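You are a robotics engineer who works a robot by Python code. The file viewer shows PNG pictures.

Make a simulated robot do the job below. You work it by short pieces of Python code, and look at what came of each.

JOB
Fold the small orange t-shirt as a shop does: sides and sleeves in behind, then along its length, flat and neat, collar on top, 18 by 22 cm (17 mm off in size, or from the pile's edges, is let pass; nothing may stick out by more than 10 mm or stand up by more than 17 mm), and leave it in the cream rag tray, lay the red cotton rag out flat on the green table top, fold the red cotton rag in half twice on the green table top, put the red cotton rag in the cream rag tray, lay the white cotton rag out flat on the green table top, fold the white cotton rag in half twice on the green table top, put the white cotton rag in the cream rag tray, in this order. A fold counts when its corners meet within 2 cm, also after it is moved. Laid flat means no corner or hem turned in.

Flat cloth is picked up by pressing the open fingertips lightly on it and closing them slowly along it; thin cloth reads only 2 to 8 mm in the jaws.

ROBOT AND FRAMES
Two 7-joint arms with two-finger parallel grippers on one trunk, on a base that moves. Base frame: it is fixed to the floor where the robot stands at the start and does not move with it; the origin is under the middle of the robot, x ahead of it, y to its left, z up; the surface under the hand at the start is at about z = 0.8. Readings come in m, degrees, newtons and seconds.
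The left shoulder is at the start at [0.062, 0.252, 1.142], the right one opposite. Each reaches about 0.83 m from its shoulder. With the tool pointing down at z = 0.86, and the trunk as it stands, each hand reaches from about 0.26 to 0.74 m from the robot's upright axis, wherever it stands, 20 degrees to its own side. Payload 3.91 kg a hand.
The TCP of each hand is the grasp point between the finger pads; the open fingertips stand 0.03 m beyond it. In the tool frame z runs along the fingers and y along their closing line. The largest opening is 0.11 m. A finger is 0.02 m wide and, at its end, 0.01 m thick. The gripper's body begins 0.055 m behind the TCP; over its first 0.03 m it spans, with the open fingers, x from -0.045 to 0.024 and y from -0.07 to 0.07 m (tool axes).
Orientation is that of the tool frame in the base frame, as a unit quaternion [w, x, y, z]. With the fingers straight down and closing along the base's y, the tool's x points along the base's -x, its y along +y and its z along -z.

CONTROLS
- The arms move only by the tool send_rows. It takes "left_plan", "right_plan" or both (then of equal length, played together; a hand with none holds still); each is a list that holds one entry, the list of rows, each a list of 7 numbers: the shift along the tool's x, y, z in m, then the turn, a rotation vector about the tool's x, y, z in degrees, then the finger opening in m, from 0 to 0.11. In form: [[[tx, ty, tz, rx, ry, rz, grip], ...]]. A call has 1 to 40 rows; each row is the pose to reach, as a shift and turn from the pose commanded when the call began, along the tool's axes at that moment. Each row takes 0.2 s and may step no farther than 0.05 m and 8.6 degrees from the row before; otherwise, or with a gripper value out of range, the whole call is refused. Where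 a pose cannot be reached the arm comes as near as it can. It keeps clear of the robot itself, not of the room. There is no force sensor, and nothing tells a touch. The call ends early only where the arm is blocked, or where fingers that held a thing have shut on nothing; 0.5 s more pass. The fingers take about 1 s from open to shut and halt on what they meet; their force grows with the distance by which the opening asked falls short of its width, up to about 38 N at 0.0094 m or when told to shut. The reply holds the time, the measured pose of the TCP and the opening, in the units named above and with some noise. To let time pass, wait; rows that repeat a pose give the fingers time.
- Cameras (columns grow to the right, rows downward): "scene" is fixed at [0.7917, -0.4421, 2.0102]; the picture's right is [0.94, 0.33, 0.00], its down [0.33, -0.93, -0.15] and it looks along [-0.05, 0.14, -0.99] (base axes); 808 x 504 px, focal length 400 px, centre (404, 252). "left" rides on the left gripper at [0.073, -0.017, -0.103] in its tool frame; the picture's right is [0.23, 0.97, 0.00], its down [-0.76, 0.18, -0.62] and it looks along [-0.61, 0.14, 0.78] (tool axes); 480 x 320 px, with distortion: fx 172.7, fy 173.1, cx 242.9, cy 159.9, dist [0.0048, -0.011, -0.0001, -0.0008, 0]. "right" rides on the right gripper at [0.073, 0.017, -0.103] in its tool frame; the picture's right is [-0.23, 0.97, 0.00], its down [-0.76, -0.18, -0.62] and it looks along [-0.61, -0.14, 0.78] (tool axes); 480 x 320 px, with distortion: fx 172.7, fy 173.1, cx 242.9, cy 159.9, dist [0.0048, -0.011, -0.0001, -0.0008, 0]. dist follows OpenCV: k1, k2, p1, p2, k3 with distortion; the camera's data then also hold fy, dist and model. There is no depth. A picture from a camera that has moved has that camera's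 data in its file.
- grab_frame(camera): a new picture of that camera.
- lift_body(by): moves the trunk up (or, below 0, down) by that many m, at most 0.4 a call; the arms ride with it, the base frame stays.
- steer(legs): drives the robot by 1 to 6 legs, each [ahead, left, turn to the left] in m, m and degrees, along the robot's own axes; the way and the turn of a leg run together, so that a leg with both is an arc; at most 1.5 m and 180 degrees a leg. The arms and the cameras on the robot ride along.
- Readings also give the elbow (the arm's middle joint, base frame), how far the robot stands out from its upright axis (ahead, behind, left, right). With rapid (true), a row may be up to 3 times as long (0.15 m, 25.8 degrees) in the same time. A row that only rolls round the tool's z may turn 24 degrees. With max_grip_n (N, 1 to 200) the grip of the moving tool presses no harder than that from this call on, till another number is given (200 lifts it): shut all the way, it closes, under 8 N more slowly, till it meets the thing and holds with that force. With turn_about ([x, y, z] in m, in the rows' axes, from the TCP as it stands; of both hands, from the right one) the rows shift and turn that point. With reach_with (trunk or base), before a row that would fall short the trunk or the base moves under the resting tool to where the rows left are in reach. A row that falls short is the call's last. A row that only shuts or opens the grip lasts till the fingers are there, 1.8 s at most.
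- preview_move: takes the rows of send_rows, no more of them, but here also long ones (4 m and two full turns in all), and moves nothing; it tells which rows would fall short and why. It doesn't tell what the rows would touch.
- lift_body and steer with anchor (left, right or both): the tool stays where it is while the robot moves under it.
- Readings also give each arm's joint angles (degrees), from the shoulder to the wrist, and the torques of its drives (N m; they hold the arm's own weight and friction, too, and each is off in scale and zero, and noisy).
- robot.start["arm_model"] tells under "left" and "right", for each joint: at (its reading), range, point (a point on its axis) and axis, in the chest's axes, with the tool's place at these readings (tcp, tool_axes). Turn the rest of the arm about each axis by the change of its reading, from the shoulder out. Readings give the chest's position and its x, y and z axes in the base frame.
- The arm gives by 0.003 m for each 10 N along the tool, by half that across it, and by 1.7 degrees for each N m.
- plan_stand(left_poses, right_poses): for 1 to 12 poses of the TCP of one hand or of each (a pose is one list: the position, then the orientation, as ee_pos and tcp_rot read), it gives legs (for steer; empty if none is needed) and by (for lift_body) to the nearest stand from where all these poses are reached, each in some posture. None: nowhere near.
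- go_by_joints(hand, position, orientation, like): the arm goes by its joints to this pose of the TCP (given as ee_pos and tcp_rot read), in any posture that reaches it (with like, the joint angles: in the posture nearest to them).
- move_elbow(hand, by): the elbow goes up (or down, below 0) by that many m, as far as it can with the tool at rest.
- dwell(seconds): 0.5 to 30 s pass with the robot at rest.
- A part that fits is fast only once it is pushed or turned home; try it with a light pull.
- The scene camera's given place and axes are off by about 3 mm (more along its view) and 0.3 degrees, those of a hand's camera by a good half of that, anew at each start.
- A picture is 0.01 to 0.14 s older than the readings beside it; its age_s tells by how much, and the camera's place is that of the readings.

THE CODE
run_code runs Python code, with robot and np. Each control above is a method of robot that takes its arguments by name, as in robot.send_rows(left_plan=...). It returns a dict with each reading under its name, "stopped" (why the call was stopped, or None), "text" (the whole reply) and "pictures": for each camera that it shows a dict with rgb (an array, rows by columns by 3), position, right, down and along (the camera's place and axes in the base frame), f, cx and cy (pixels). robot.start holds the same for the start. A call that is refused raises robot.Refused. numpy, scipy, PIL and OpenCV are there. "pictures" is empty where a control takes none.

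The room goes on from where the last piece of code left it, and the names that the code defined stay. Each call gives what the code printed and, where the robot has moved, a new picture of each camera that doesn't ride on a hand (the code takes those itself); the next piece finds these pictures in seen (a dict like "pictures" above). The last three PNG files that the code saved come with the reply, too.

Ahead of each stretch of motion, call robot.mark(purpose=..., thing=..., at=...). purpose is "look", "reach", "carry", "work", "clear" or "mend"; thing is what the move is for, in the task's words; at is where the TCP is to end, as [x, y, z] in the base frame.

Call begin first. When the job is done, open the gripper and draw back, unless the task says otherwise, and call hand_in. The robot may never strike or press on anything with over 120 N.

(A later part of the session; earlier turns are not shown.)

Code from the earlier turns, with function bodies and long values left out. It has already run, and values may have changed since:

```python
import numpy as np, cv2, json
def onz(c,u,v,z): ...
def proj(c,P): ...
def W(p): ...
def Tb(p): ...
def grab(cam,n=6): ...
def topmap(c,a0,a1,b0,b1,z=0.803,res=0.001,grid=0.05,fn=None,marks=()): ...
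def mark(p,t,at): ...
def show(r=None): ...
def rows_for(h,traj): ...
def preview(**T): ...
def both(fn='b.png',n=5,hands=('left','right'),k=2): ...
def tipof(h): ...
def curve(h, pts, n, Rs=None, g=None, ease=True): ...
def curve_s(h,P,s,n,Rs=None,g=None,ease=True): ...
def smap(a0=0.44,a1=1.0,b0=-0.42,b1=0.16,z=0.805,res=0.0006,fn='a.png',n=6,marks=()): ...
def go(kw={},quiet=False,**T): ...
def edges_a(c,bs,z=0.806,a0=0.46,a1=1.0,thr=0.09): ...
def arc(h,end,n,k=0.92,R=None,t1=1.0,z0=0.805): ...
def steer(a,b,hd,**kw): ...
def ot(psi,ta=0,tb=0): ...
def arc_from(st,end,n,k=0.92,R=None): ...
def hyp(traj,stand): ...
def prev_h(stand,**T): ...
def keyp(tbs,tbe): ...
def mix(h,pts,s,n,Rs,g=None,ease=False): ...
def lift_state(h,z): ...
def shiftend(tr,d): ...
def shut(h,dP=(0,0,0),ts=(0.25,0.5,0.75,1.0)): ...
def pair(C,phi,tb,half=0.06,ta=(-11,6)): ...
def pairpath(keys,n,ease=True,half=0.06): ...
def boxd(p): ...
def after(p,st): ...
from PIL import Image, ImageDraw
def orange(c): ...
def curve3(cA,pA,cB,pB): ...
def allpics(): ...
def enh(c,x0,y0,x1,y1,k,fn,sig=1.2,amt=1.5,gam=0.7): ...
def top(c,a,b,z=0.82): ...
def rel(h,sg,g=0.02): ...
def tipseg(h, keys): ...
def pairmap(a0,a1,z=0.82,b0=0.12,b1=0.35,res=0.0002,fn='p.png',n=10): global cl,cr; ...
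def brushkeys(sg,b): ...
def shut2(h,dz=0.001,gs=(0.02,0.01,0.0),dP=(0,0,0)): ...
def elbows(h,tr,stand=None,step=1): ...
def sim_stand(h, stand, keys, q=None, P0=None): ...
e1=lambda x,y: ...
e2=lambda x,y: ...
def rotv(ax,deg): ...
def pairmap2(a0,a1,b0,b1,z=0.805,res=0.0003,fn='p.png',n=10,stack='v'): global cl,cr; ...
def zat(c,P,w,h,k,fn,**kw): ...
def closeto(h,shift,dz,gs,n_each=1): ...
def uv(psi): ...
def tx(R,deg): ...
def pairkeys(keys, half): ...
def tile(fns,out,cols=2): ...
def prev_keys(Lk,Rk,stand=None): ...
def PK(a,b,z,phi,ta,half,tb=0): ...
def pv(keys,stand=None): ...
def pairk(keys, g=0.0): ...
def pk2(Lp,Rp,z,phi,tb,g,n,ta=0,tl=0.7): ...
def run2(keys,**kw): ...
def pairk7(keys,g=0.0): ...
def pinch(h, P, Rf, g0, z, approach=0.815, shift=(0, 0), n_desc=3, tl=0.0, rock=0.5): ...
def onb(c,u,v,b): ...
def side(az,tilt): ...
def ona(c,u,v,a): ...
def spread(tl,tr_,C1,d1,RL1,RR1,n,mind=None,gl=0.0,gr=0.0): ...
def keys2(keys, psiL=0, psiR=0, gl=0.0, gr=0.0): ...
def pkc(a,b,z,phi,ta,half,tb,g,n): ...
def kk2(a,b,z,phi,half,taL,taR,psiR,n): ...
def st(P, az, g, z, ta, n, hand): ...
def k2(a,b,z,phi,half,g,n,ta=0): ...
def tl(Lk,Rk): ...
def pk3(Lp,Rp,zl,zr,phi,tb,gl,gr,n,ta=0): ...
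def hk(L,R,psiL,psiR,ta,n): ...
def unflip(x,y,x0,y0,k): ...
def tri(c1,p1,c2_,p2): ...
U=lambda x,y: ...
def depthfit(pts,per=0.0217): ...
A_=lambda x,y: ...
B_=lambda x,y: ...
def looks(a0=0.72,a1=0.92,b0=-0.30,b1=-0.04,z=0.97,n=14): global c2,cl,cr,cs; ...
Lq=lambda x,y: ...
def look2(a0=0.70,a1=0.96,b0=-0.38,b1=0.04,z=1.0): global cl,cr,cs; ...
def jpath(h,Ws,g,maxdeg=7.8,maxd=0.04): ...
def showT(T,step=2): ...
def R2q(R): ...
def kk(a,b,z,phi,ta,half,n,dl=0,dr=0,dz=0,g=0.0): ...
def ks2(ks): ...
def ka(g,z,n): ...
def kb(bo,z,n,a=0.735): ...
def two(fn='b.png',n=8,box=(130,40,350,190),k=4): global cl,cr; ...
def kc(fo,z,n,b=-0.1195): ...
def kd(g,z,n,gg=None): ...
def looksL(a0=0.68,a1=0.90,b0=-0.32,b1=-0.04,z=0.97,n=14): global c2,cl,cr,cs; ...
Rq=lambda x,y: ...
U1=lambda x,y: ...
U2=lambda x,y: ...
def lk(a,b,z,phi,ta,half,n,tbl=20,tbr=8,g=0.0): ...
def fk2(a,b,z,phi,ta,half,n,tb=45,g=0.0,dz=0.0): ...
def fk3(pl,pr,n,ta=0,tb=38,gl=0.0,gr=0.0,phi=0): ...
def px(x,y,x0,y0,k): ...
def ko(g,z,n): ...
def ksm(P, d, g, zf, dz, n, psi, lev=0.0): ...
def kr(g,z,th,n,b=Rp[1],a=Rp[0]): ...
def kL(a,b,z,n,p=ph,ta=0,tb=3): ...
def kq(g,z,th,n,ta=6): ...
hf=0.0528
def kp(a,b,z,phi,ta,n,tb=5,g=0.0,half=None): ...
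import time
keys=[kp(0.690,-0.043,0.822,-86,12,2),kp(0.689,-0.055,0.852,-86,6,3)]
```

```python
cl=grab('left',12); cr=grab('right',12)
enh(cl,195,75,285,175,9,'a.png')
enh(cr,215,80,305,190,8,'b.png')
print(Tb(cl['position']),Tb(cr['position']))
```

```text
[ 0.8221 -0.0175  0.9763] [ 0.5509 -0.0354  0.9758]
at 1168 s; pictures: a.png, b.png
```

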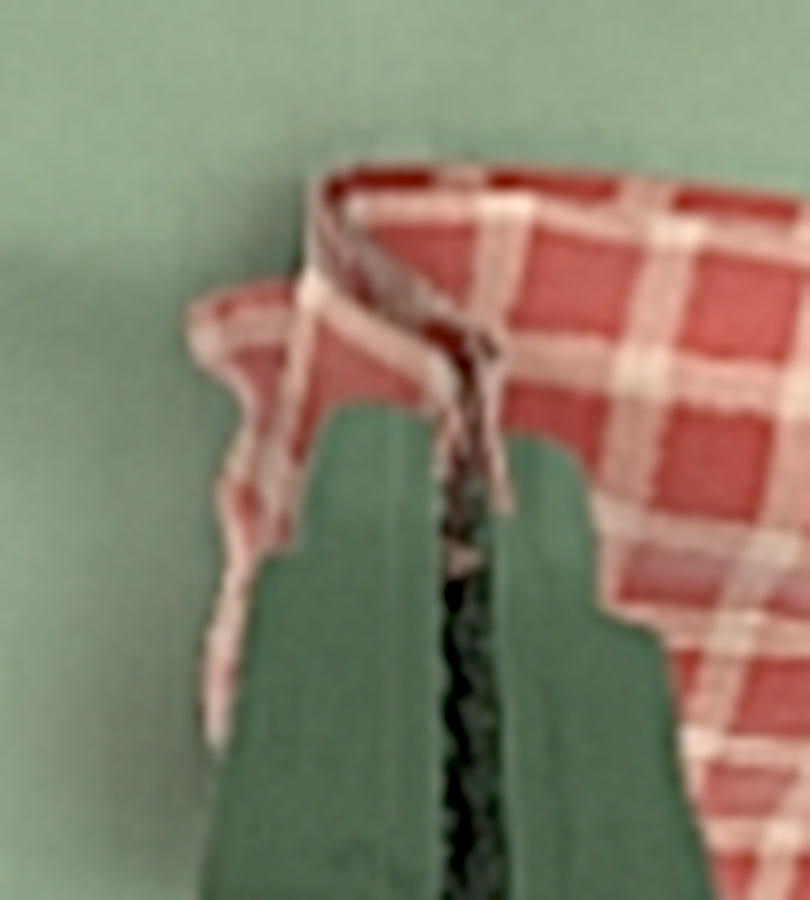

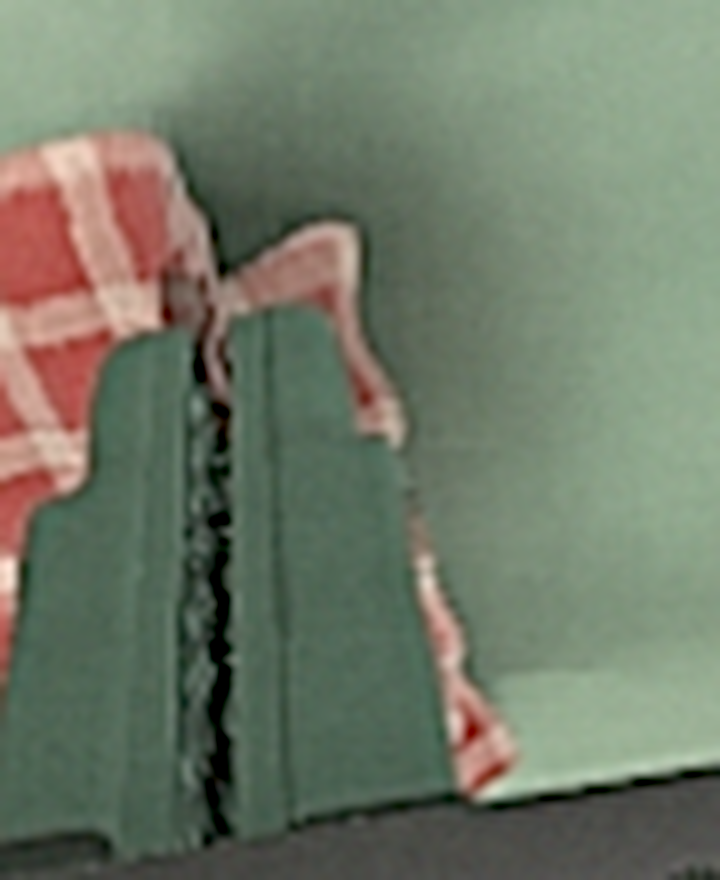

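```python
try:
    print(tri(cl,(216.2,111.1),cr,(279.4,175)))
except Exception as e: print(e)
pairmap2(0.68,0.79,-0.09,0.02,z=0.82,res=0.00025,stack='h')
cs=grab('scene',10); topmap(cs,0.6,0.8,-0.12,0.04,z=0.84,res=0.00025,grid=0.02,fn='c.png')
```

```text
(array([ 0.7359, -0.028 ,  0.8199]), np.float64(0.001))
cams [ 0.8221 -0.0175  0.9763] [ 0.5509 -0.0354  0.9758]
at 1168 s; pictures: p.png, c.png
```

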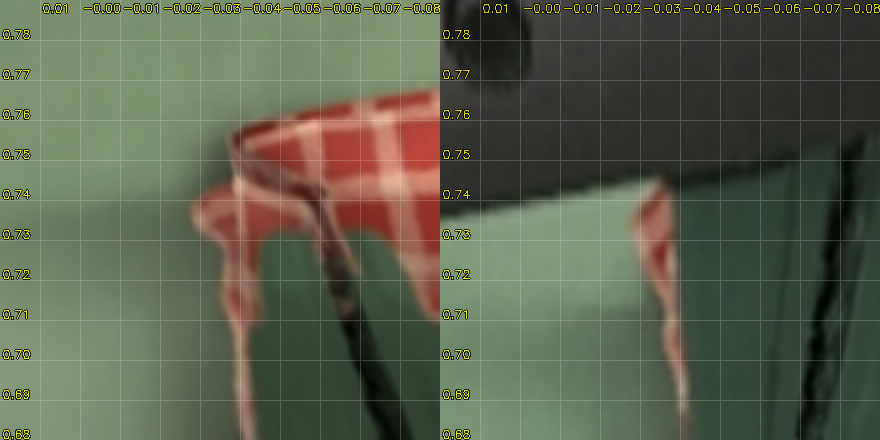

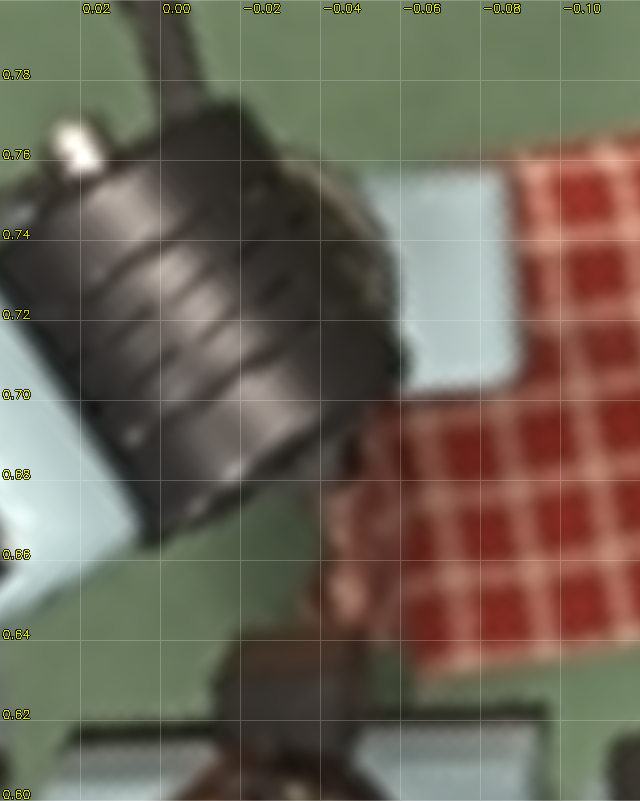

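```python
mark('work','red cotton rag: second fold',(0.62,-0.165,1.07))
keys=[kp(0.685,-0.10,0.90,-87,2,4),kp(0.68,-0.145,0.95,-88,0,4),kp(0.665,-0.165,1.02,-72,4,5),kp(0.635,-0.165,1.042,-25,12,8),kp(0.62,-0.165,1.042,0,14,5)]
L,R=ks2(keys)
print(robot.preview_move(left_plan=[rows_for('left',L)],right_plan=[rows_for('right',R)])['text'][:600])
elbows('left',L,step=5)
```

```text
every row is in reach
at 1168 s; pictures: scene
```

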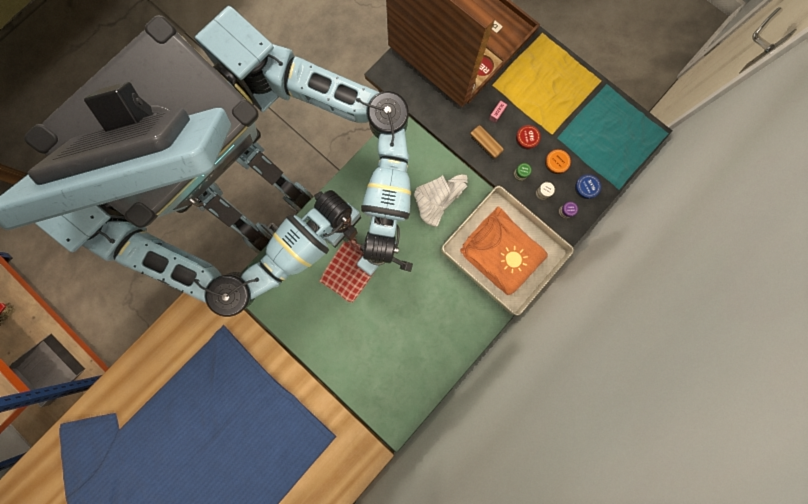

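```python
run2(keys)
time.sleep(2.7)
cl=grab('left',6); cr=grab('right',6)
Image.fromarray(np.vstack([cl['rgb'][:260],cr['rgb'][:260]])).resize((960,1040),Image.BICUBIC).save('b.png')
print(Tb(cl['position']),Tb(cr['position']))
```

```text
left t 1173.7 tip [ 0.6194 -0.1127  1.0418] err mm [-0.5 -0.5 -0.2] deg [-0.1  0.1  0.3] open 0.0029 q [137  28 -92 121  97 -83   2] tq [16.4, 1.12, 7.06, -2.14]
right t 1173.7 tip [ 0.6198 -0.2182  1.0425] err mm [-0.3 -0.5  0.5] deg [ 0.1 -0.1  0.4] open 0.0024 q [125  26 -79 120  90 -94   3] tq [12.39, 0.69, 7.08, -1.97]
[ 0.5739 -0.0291  1.1605] [ 0.5737 -0.3025  1.1603]
at 1174 s; pictures: scene, b.png
```

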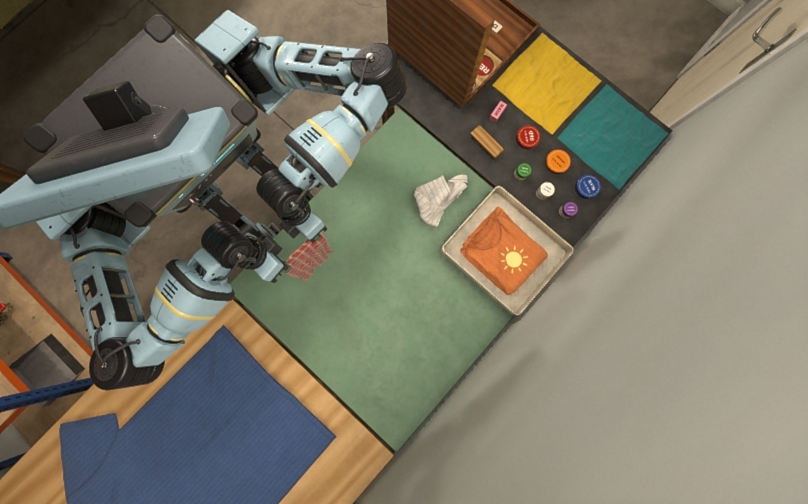

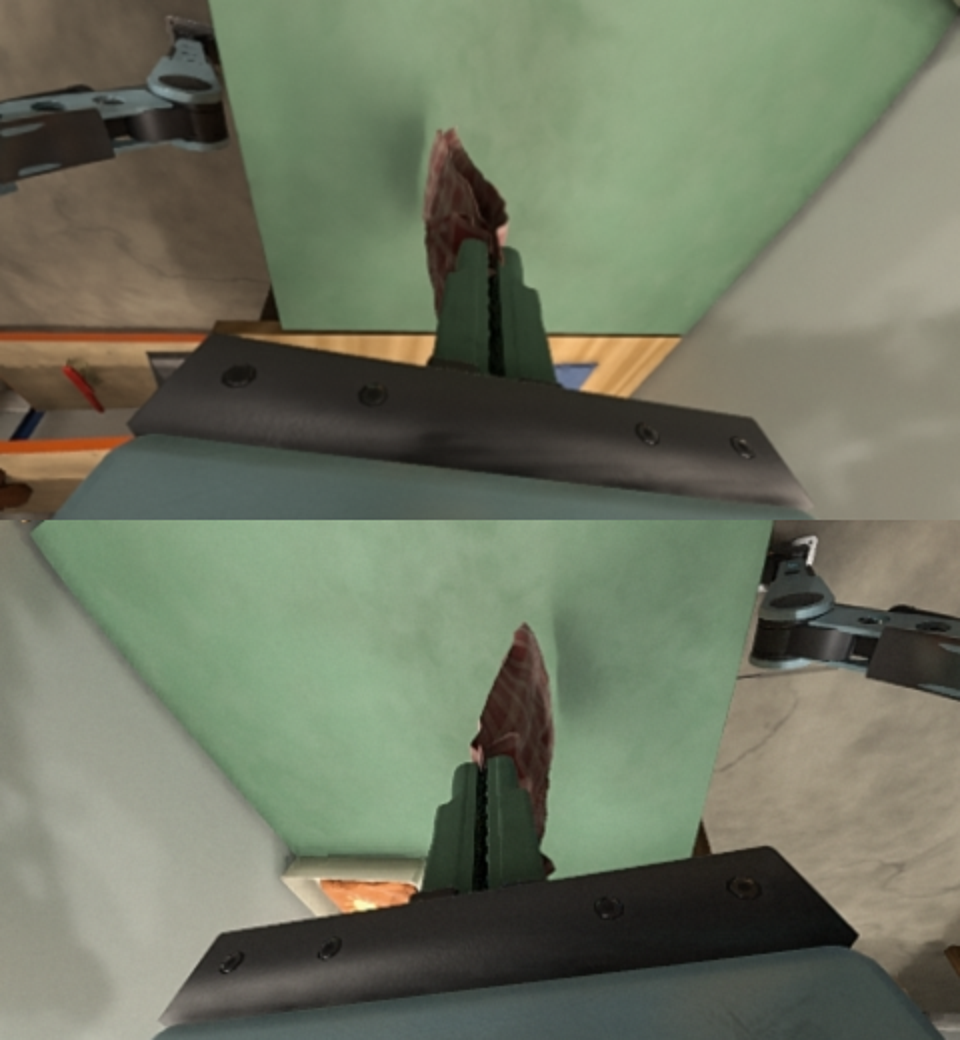

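```python
cl=grab('left',12); cr=grab('right',12)
enh(cl,195,50,275,170,7,'l.png',gam=0.55); enh(cr,220,40,300,190,6,'r.png',gam=0.55)
tile(['l.png','r.png'],'b.png')
cs=grab('scene',10); topmap(cs,0.52,0.72,-0.27,-0.06,z=0.9,res=0.0003,grid=0.02,fn='c.png')
for p in [(219.5,65),(227,64)]: print('L',[onb(cl,*p,b) for b in(-0.095,-0.105)])
for p in [(262.5,52)]: print('R',[onb(cr,*p,b) for b in(-0.225,-0.235)])
```

```text
L [array([ 0.6083, -0.095 ,  0.937 ]), array([ 0.6135, -0.105 ,  0.9031])]
L [array([ 0.6187, -0.095 ,  0.9278]), array([ 0.6255, -0.105 ,  0.8925])]
R [array([ 0.6335, -0.225 ,  0.822 ]), array([ 0.6258, -0.235 ,  0.8656])]
at 1174 s; pictures: b.png, c.png
```

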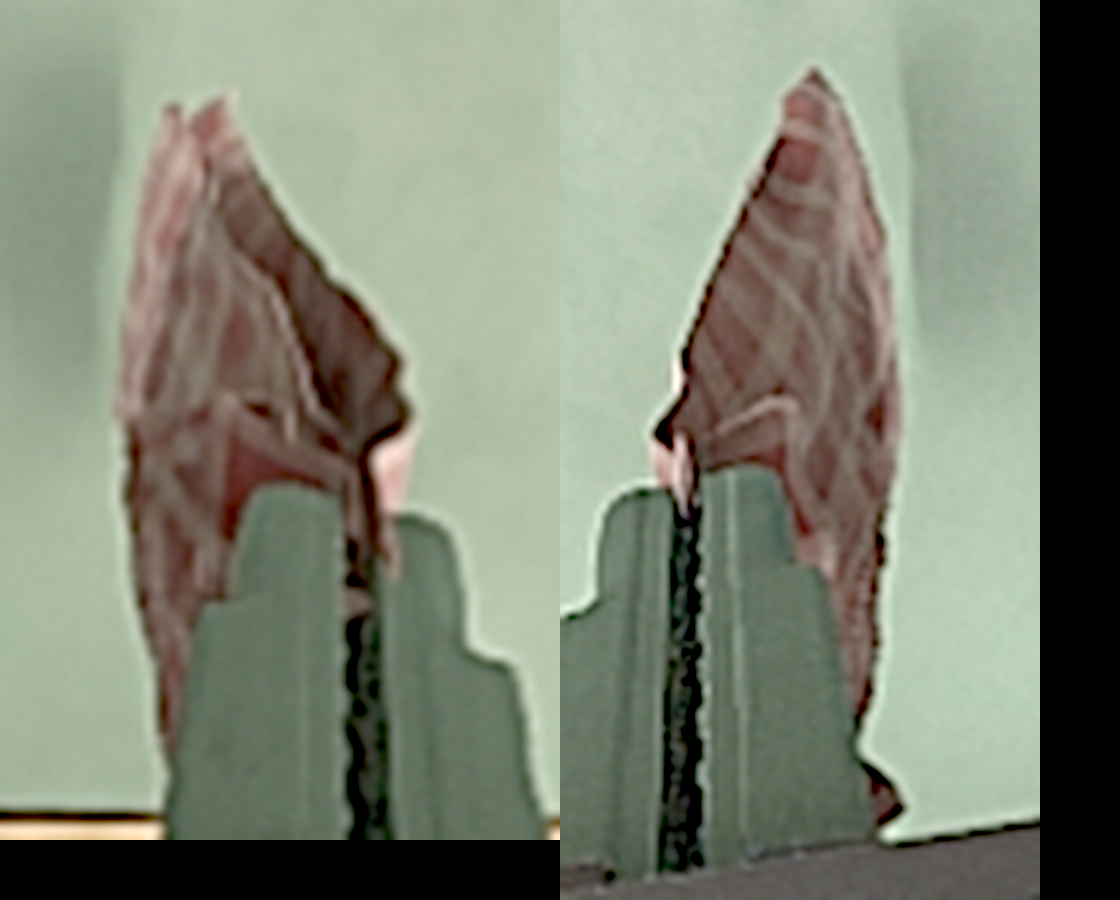

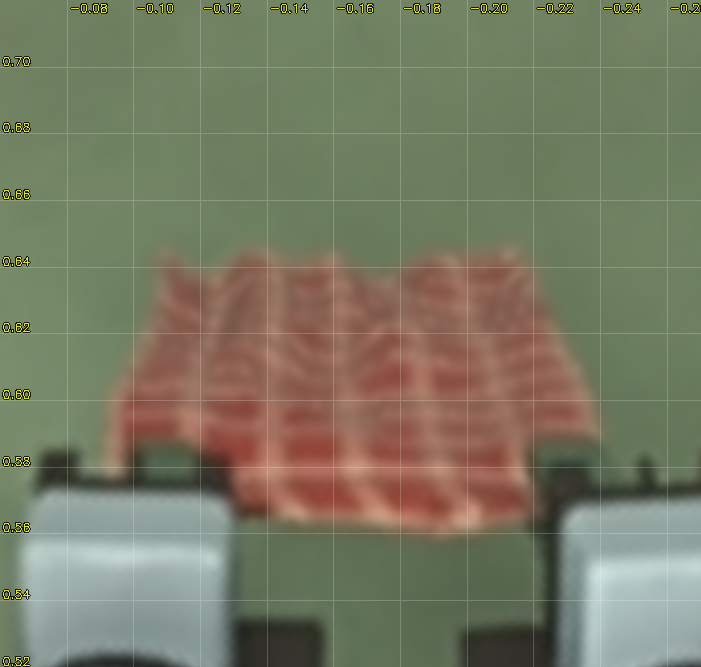

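```python
keys=[kp(0.598,-0.165,1.018,0,14,4),kp(0.63,-0.165,1.004,0,14,4),kp(0.675,-0.165,0.991,0,14,5),kp(0.72,-0.165,0.973,0,14,5)]
run2(keys)
time.sleep(1.0)
cl=grab('left',8); cr=grab('right',8)
enh(cl,130,30,290,190,4,'l.png',gam=0.6); enh(cr,195,30,355,190,4,'r.png',gam=0.6)
tile(['l.png','r.png'],'b.png')
```

```text
left t 1178.2 tip [ 0.7201 -0.1129  0.973 ] err mm [ 0.1 -0.6  0. ] deg [-0.2  0.1  0.2] open 0.0029 q [128  25 -98 103  88 -77 -12] tq [18.67, 2.39, 7.43, -1.09]
right t 1178.2 tip [ 0.72   -0.218   0.9729] err mm [-0.  -0.3 -0.1] deg [ 0.2 -0.   0. ] open 0.0024 q [118  24 -86 103  80 -87 -12] tq [14.3, 1.71, 7.64, -0.65]
at 1179 s; pictures: scene, b.png
```

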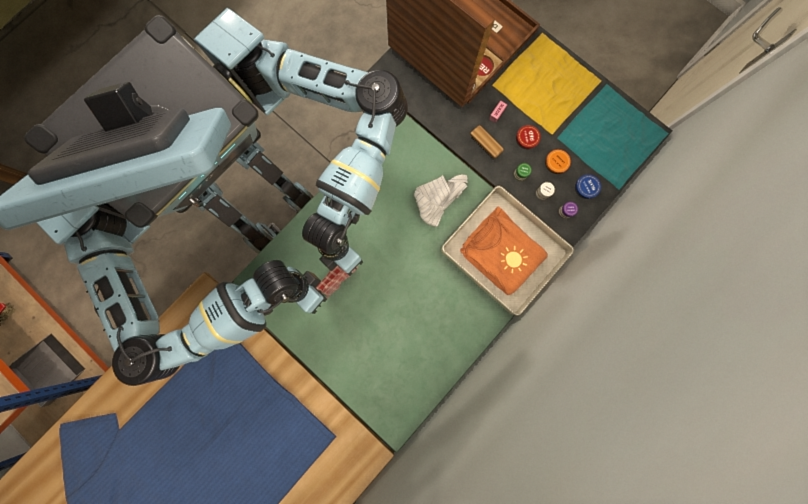

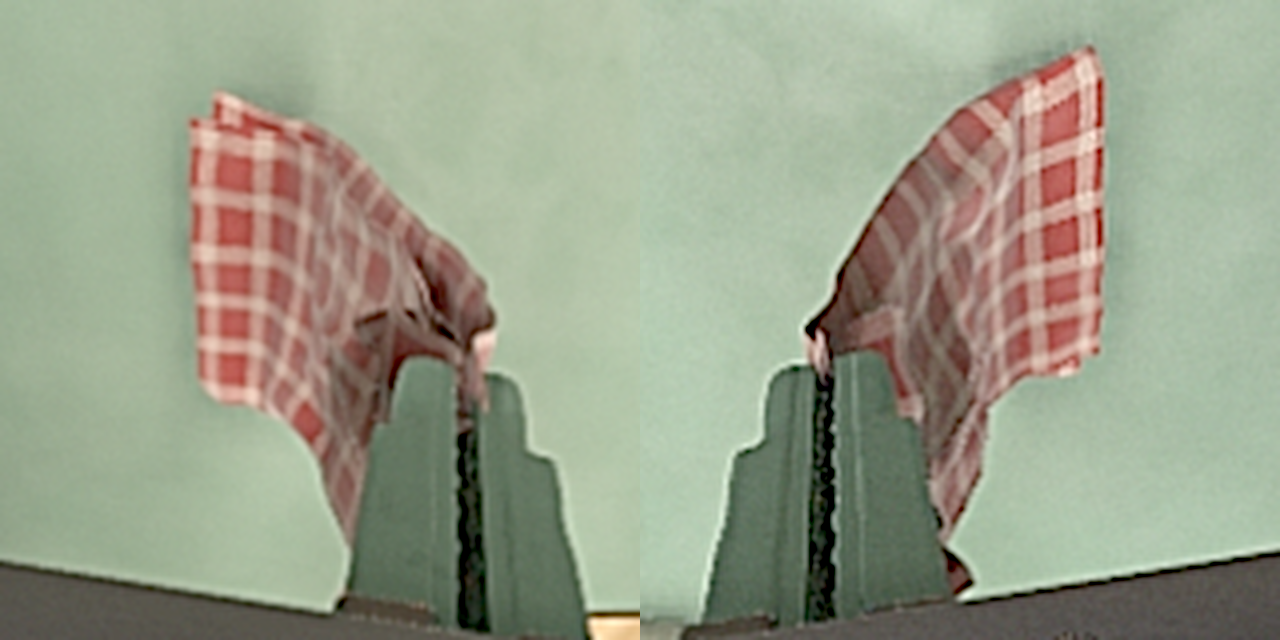

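```python
keys=[kp(0.752,-0.165,0.95,0,14,5),kp(0.772,-0.165,0.922,0,14,5)]
run2(keys)
time.sleep(0.8)
pairmap2(0.62,0.80,-0.25,-0.07,z=0.804,res=0.0003,stack='h')
enh(cl,100,30,290,190,4,'l.png',gam=0.6); enh(cr,195,30,385,190,4,'r.png',gam=0.6)
tile(['l.png','r.png'],'b.png')
```

```text
left t 1180.9 tip [ 0.7722 -0.1129  0.9219] err mm [ 0.3 -0.6 -0.1] deg [-0.3  0.1  0.3] open 0.0029 q [ 123   22 -101   91   86  -72  -20] tq [20.47, 1.85, 7.33, -1.16]
right t 1180.9 tip [ 0.7721 -0.2181  0.9216] err mm [ 0.1 -0.5 -0.4] deg [ 0.4 -0.   0.1] open 0.0024 q [113  22 -88  91  76 -81 -21] tq [16.05, 2.05, 7.73, -0.57]
cams [ 0.7259 -0.0288  1.0406] [ 0.7257 -0.3025  1.0396]
at 1181 s; pictures: scene, p.png, b.png
```

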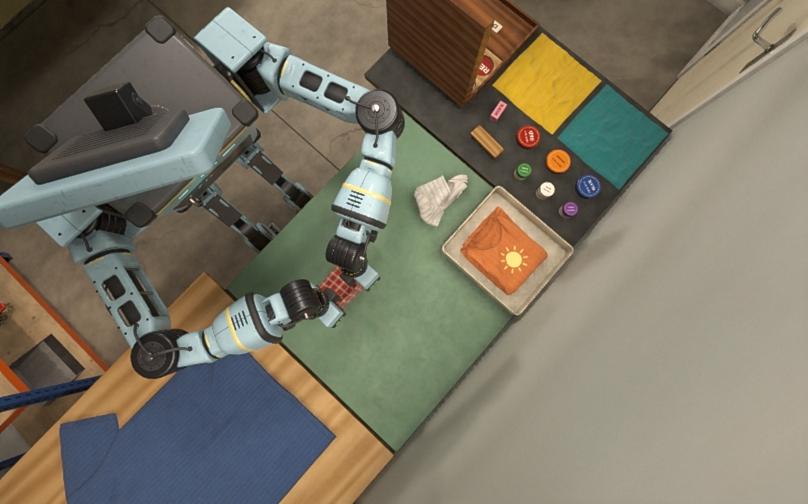

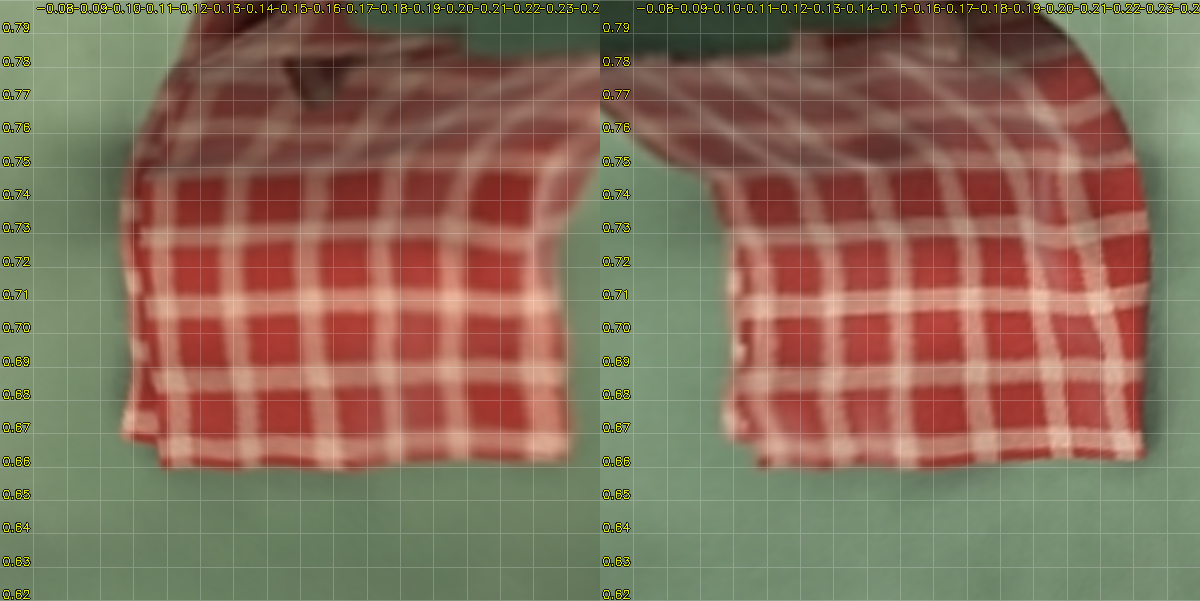

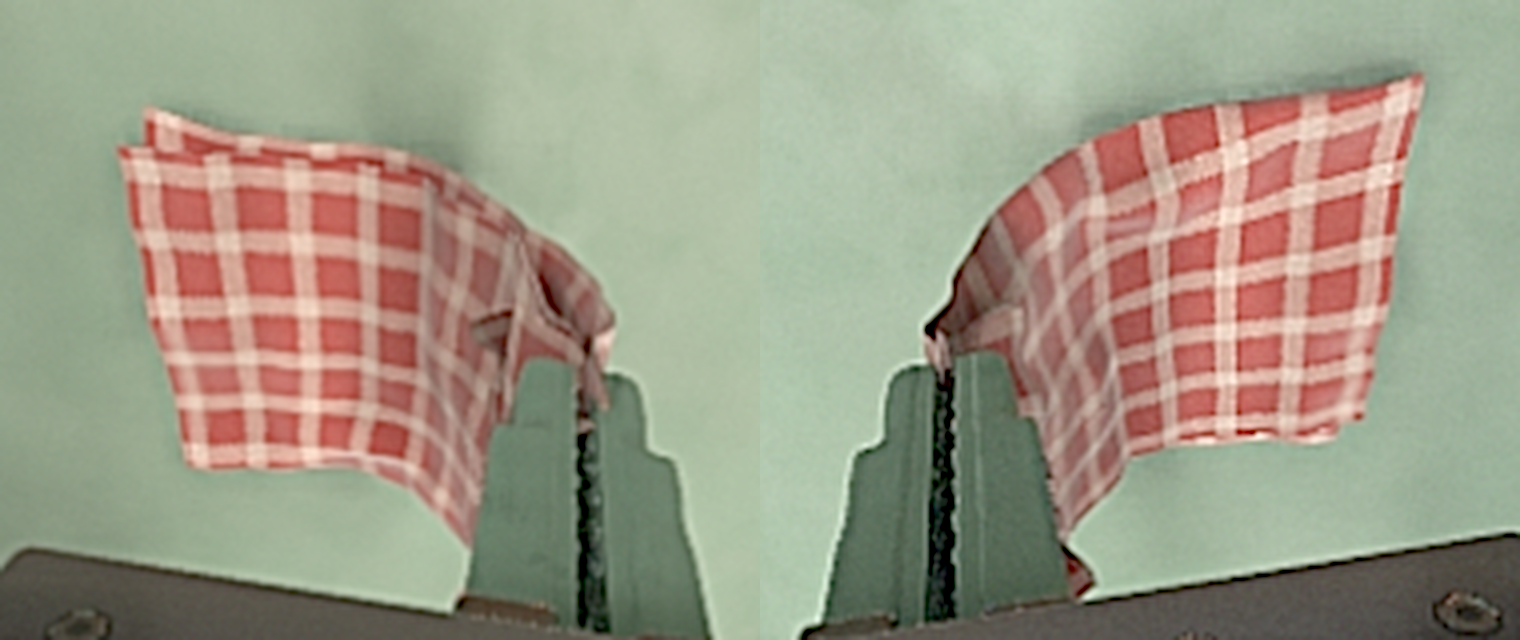

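```python
keys=[kp(0.772,-0.165,0.895,0,4,3),kp(0.752,-0.165,0.874,0,-10,4),kp(0.718,-0.165,0.858,0,-24,4),kp(0.695,-0.165,0.847,0,-30,4)]
L,R=ks2(keys)
t=robot.preview_move(left_plan=[rows_for('left',L)],right_plan=[rows_for('right',R)])['text']; print(t[:600])
for e in elbows('left',L,step=5): print(e)
for e in elbows('right',R,step=5): print(e)
```

```text
every row is in reach
([0.58, 0.17, 1.17], 0, [122, 20, -101, 87, 89, -73, -23])
([0.59, 0.14, 1.14], 0, [116, 15, -98, 72, 101, -82, -35])
([0.59, 0.12, 1.11], 0, [111, 11, -96, 61, 111, -93, -40])
([0.59, 0.12, 1.09], 0, [108, 11, -96, 61, 114, -96, -40])
([0.58, -0.51, 1.12], 0, [113, 21, -87, 88, 79, -83, -23])
([0.59, -0.48, 1.1], 0, [108, 15, -85, 73, 90, -90, -33])
([0.59, -0.45, 1.08], 0, [104, 11, -84, 62, 100, -99, -37])
([0.59, -0.45, 1.06], 0, [102, 11, -84, 61, 103, -101, -37])
at 1181 s; pictures: scene
```

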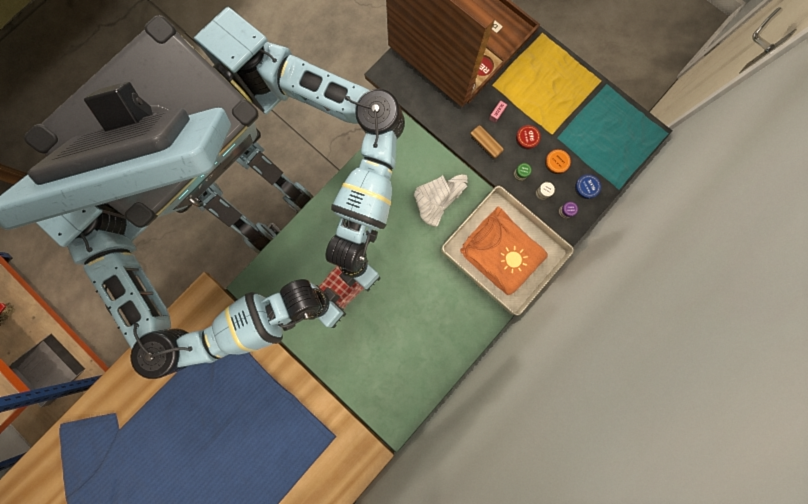

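```python
mark('work','red cotton rag: second fold',(0.70,-0.165,0.84))
run2(keys)
time.sleep(0.8)
def lr(bl=(150,40,340,200),br=(150,40,340,200),k=4,n=10,gam=0.65,fn='b.png'):
    global cl,cr
    cl=grab('left',n); cr=grab('right',n)
    enh(cl,*bl,k,'l.png',gam=gam); enh(cr,*br,k,'r.png',gam=gam); tile(['l.png','r.png'],fn)
    print('cams',Tb(cl['position']).round(4),Tb(cr['position']).round(4))
lr()
cs=grab('scene',10); topmap(cs,0.62,0.82,-0.27,-0.06,z=0.82,res=0.0003,grid=0.02,fn='c.png')
```

```text
left t 1184.5 tip [ 0.6957 -0.1128  0.8466] err mm [ 0.7 -0.5 -0.4] deg [-0.2  0.1  0.2] open 0.0029 q [108  11 -97  60 114 -95 -40] tq [22.14, 1.81, 6.21, 0.33]
right t 1184.5 tip [ 0.6947 -0.2179  0.8469] err mm [-0.3 -0.1 -0.1] deg [-0.1 -0.2 -0.1] open 0.0024 q [ 102   10  -85   61  103 -101  -37] tq [16.32, 0.95, 6.0, 0.37]
cams [ 0.745  -0.0287  0.9636] [ 0.7436 -0.3012  0.9649]
at 1184 s; pictures: scene, b.png, c.png
```

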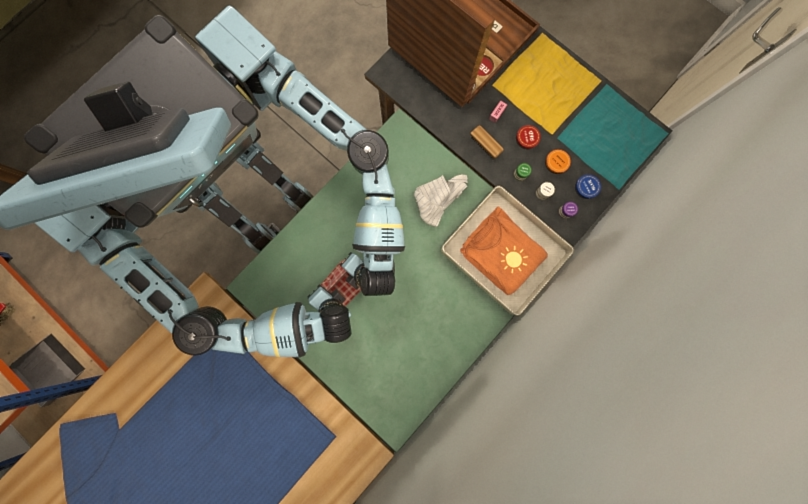

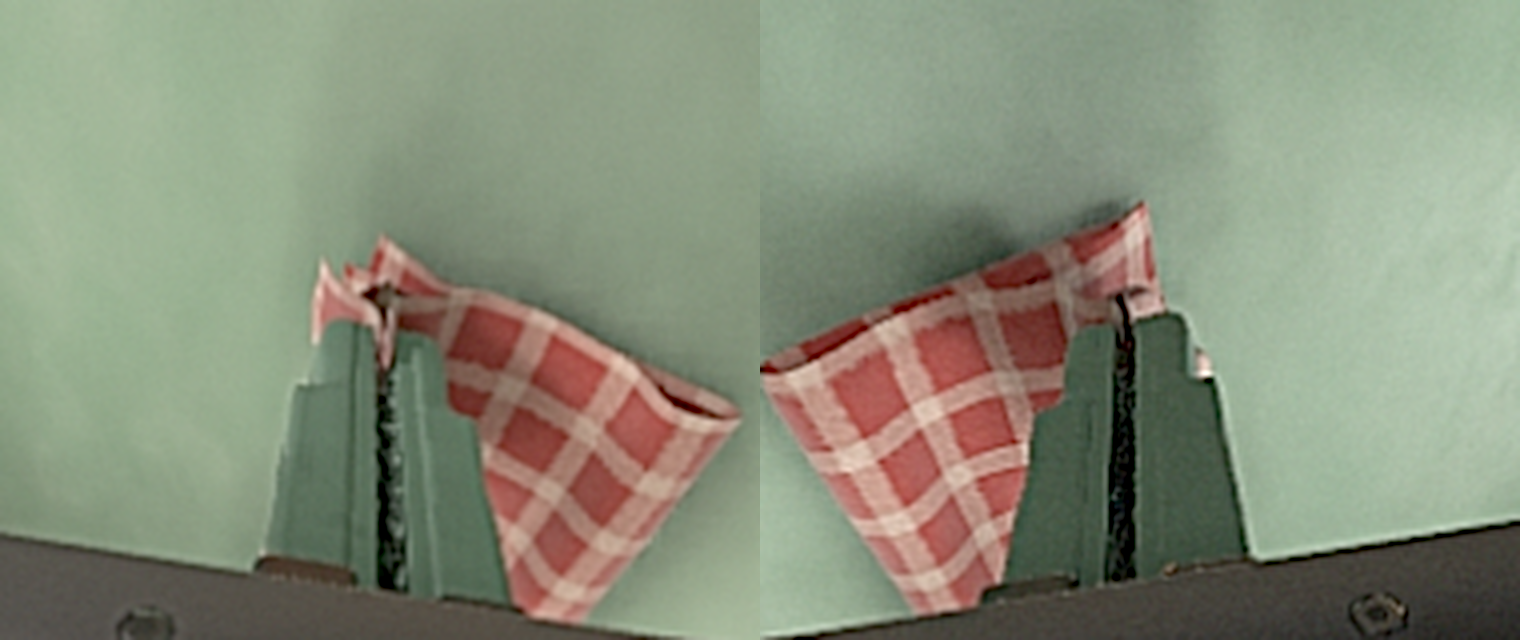

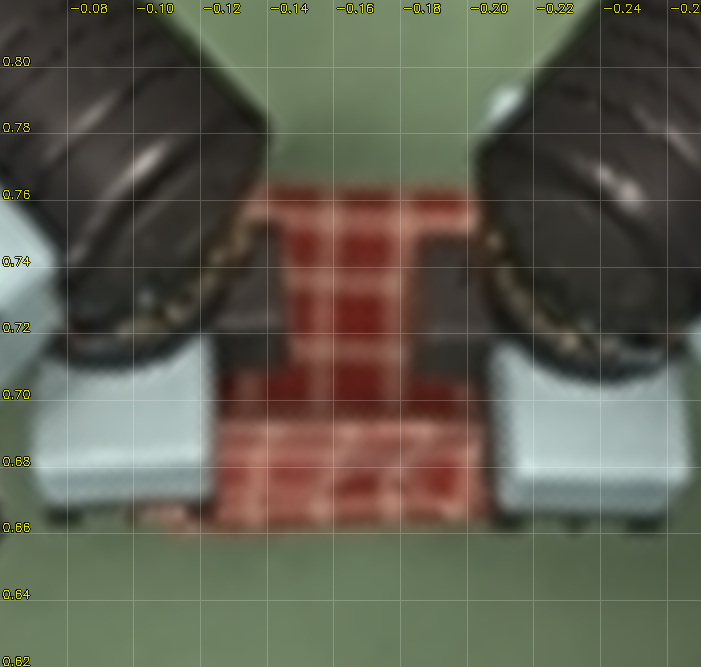

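```python
lr((215,85,280,150),(215,80,280,150),k=12,n=14,gam=0.6)
for nm,P in dict(C=(0.660,-0.108,0.804),D=(0.669,-0.097,0.803)).items():
    u=proj(cl,W(np.array(P))); print(nm,((u-np.array([215,85])+.5)*12).round())
for P in [(0.66,-0.115,0.825),(0.67,-0.115,0.815),(0.68,-0.115,0.81),(0.695,-0.115,0.81),(0.71,-0.115,0.812)]:
    u=proj(cl,W(np.array(P))); print(P,((u-np.array([215,85])+.5)*12).round())
```

```text
cams [ 0.745  -0.0287  0.9636] [ 0.7436 -0.3012  0.9649]
C [279. 145.]
D [398.  64.]
(0.66, -0.115, 0.825) [128. 286.]
(0.67, -0.115, 0.815) [288. 302.]
(0.68, -0.115, 0.81) [413. 334.]
(0.695, -0.115, 0.81) [559. 411.]
(0.71, -0.115, 0.812) [702. 501.]
at 1184 s; pictures: b.png
```

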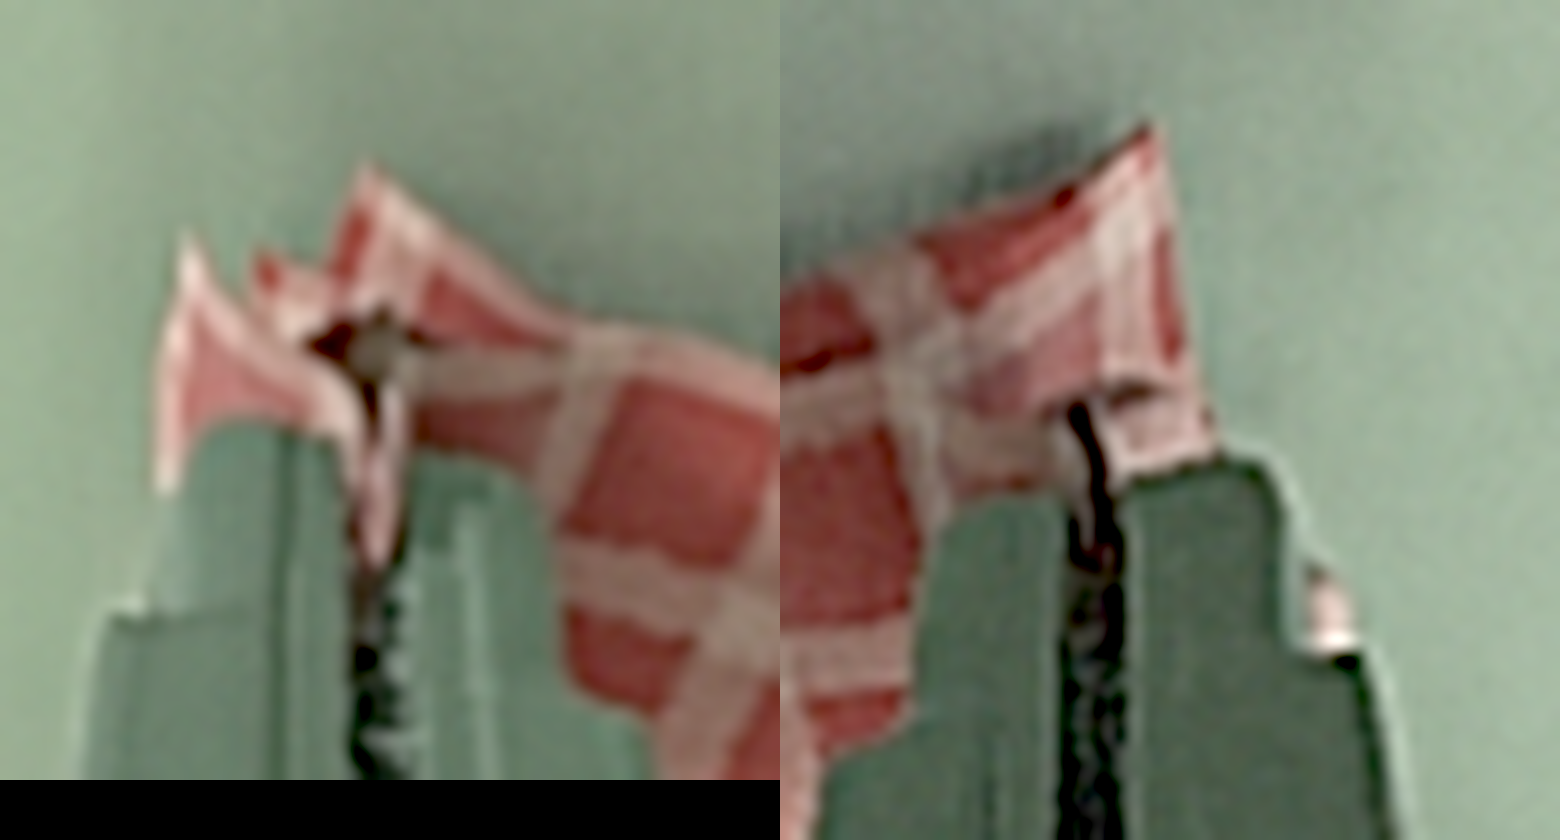

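```python
for nm,p in dict(t1=(187,232),t2=(258,250),t3=(368,160),dark=(308,345)).items():
    u=px(*p,215,85,12); print(nm,[Tb(onz(cl,*u,z)).round(4).tolist() for z in(0.803,0.815,0.825,0.835,0.845)])
for nm,p in dict(crease_low=(1153-780,120),crease_up=(1222-780,445),blob=(1325-780,600)).items():
    u=px(*p,215,80,12); print(nm,[Tb(onz(cr,*u,z)).round(4).tolist() for z in(0.803,0.815,0.825,0.835,0.845)])
pairmap2(0.63,0.79,-0.25,-0.08,z=0.804,res=0.0003,stack='h')
```

```text
t1 [[0.6519, -0.1205, 0.803], [0.6589, -0.1136, 0.815], [0.6647, -0.1079, 0.825], [0.6705, -0.1022, 0.835], [0.6763, -0.0965, 0.845]]
t2 [[0.6597, -0.1187, 0.803], [0.6661, -0.112, 0.815], [0.6714, -0.1064, 0.825], [0.6767, -0.1008, 0.835], [0.682, -0.0952, 0.845]]
t3 [[0.6685, -0.1059, 0.803], [0.6742, -0.1002, 0.815], [0.679, -0.0953, 0.825], [0.6837, -0.0905, 0.835], [0.6885, -0.0857, 0.845]]
dark [[0.6671, -0.125, 0.803], [0.6729, -0.1178, 0.815], [0.6777, -0.1118, 0.825], [0.6826, -0.1058, 0.835], [0.6874, -0.0998, 0.845]]
crease_low [[0.6622, -0.2317, 0.803], [0.6683, -0.2368, 0.815], [0.6733, -0.2411, 0.825], [0.6783, -0.2454, 0.835], [0.6833, -0.2497, 0.845]]
crease_up [[0.6626, -0.1997, 0.803], [0.6686, -0.2072, 0.815], [0.6736, -0.2135, 0.825], [0.6786, -0.2197, 0.835], [0.6836, -0.226, 0.845]]
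blob [[0.6548, -0.1772, 0.803], [0.6614, -0.1864, 0.815], [0.6669, -0.194, 0.825], [0.6724, -0.2017, 0.835], [0.6779, -0.2093, 0.845]]
cams [ 0.745  -0.0287  0.9636] [ 0.7436 -0.3012  0.9649]
at 1184 s; pictures: p.png
```

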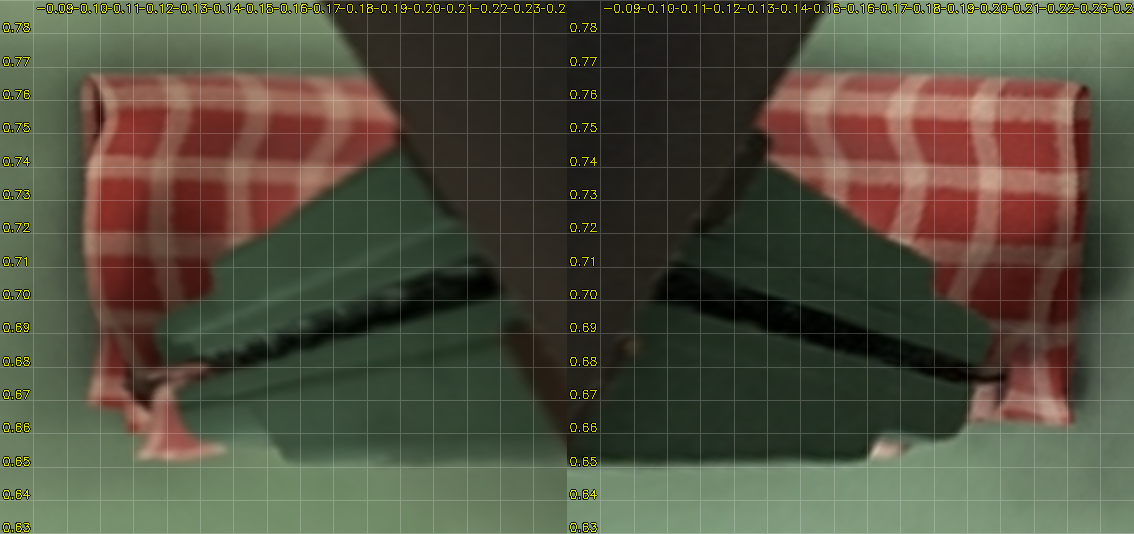

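```python
keys=[kp(0.676,-0.172,0.846,0,-30,3),kp(0.676,-0.173,0.835,0,-30,2),kp(0.685,-0.173,0.826,0,-26,2),kp(0.692,-0.173,0.817,0,-18,3)]
run2(keys)
time.sleep(0.5)
lr((195,75,285,165),(215,75,305,165),k=8,n=12,gam=0.6)
pairmap2(0.63,0.79,-0.25,-0.08,z=0.806,res=0.0003,stack='h')
```

```text
left t 1186.9 tip [ 0.6924 -0.1209  0.8174] err mm [ 0.4 -0.6  0.4] deg [-0.4 -0.  -0.2] open 0.0029 q [ 108   15 -100   74  105  -82  -33] tq [20.92, 1.83, 6.54, 0.28]
right t 1186.9 tip [ 0.6919 -0.2258  0.8179] err mm [-0.2 -0.1  0.9] deg [ 0.1 -0.1 -0. ] open 0.0024 q [100  17 -87  76  94 -90 -31] tq [15.95, 1.4, 6.85, 0.57]
cams [ 0.7165 -0.0368  0.9418] [ 0.7151 -0.3097  0.9428]
cams [ 0.7165 -0.0368  0.9418] [ 0.7151 -0.3097  0.9428]
at 1187 s; pictures: scene, b.png, p.png
```

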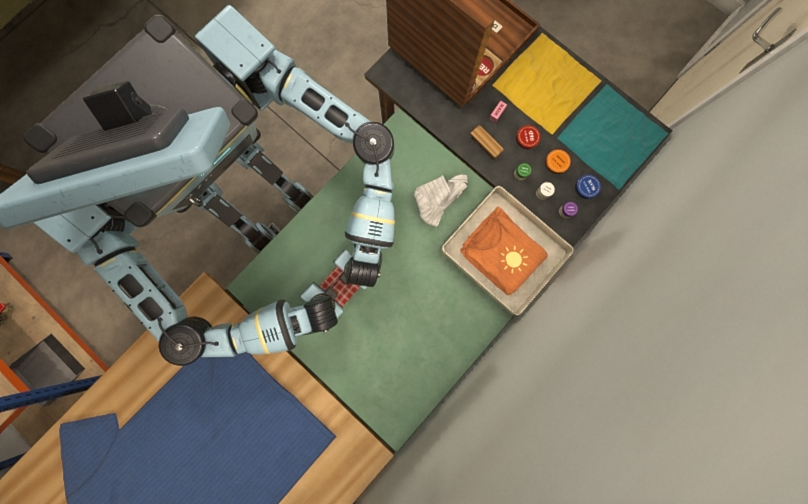

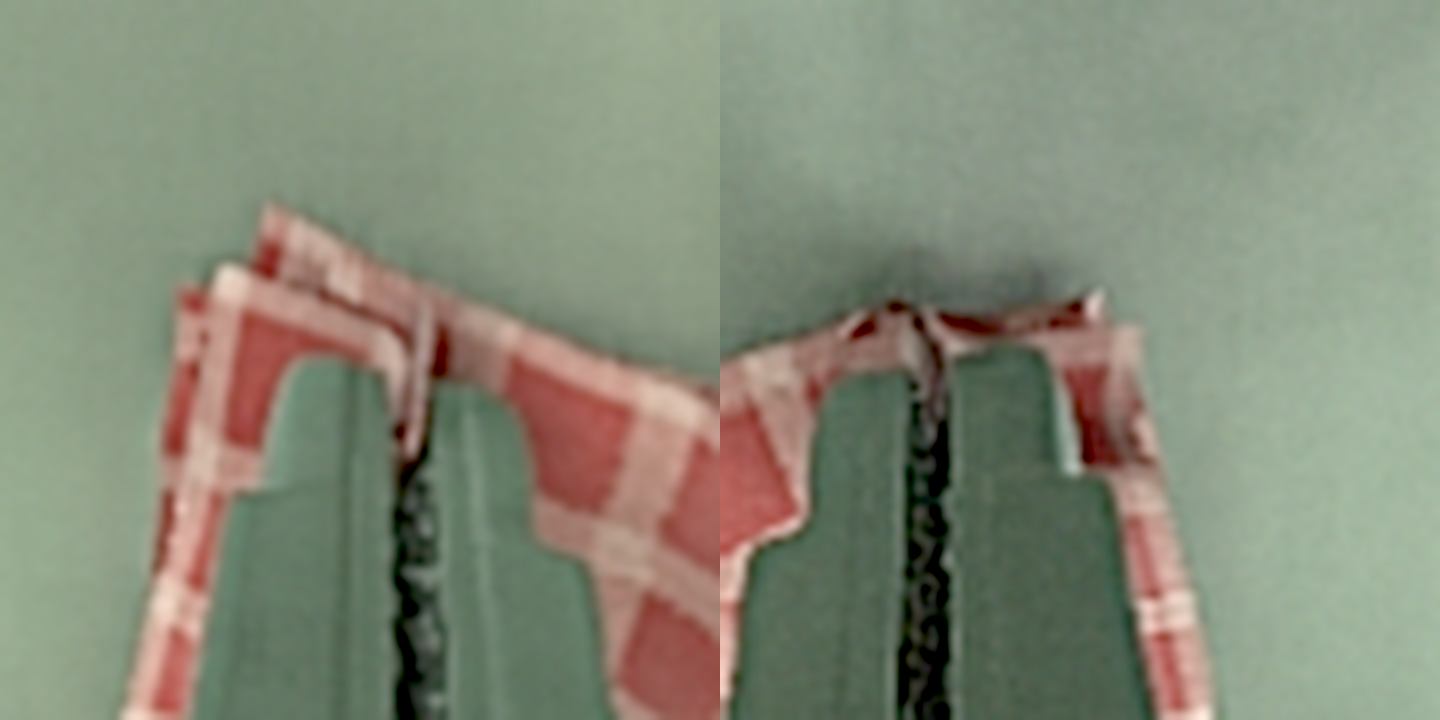

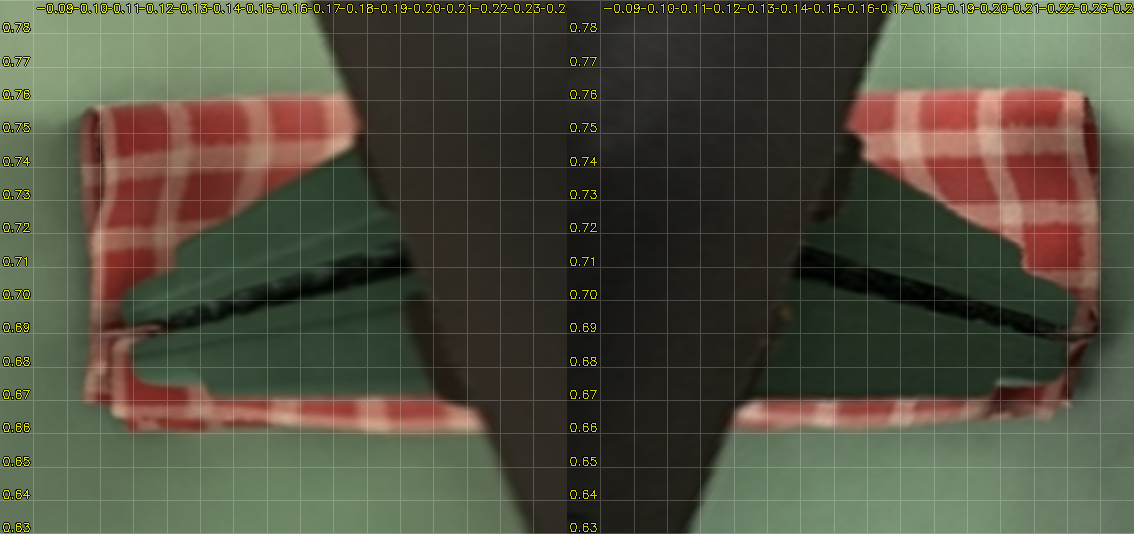

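```python
cl=grab('left',30); cr=grab('right',20)
enh(cl,208,94,263,144,20,'a.png',sig=0.9,amt=2.0,gam=0.9)
enh(cr,225,100,285,150,16,'b.png',sig=0.9,amt=1.5,gam=0.6)
cs=grab('scene',14); topmap(cs,0.63,0.80,-0.26,-0.07,z=0.81,res=0.00025,grid=0.02,fn='c.png')
```

```text
at 1187 s; pictures: a.png, b.png, c.png
```

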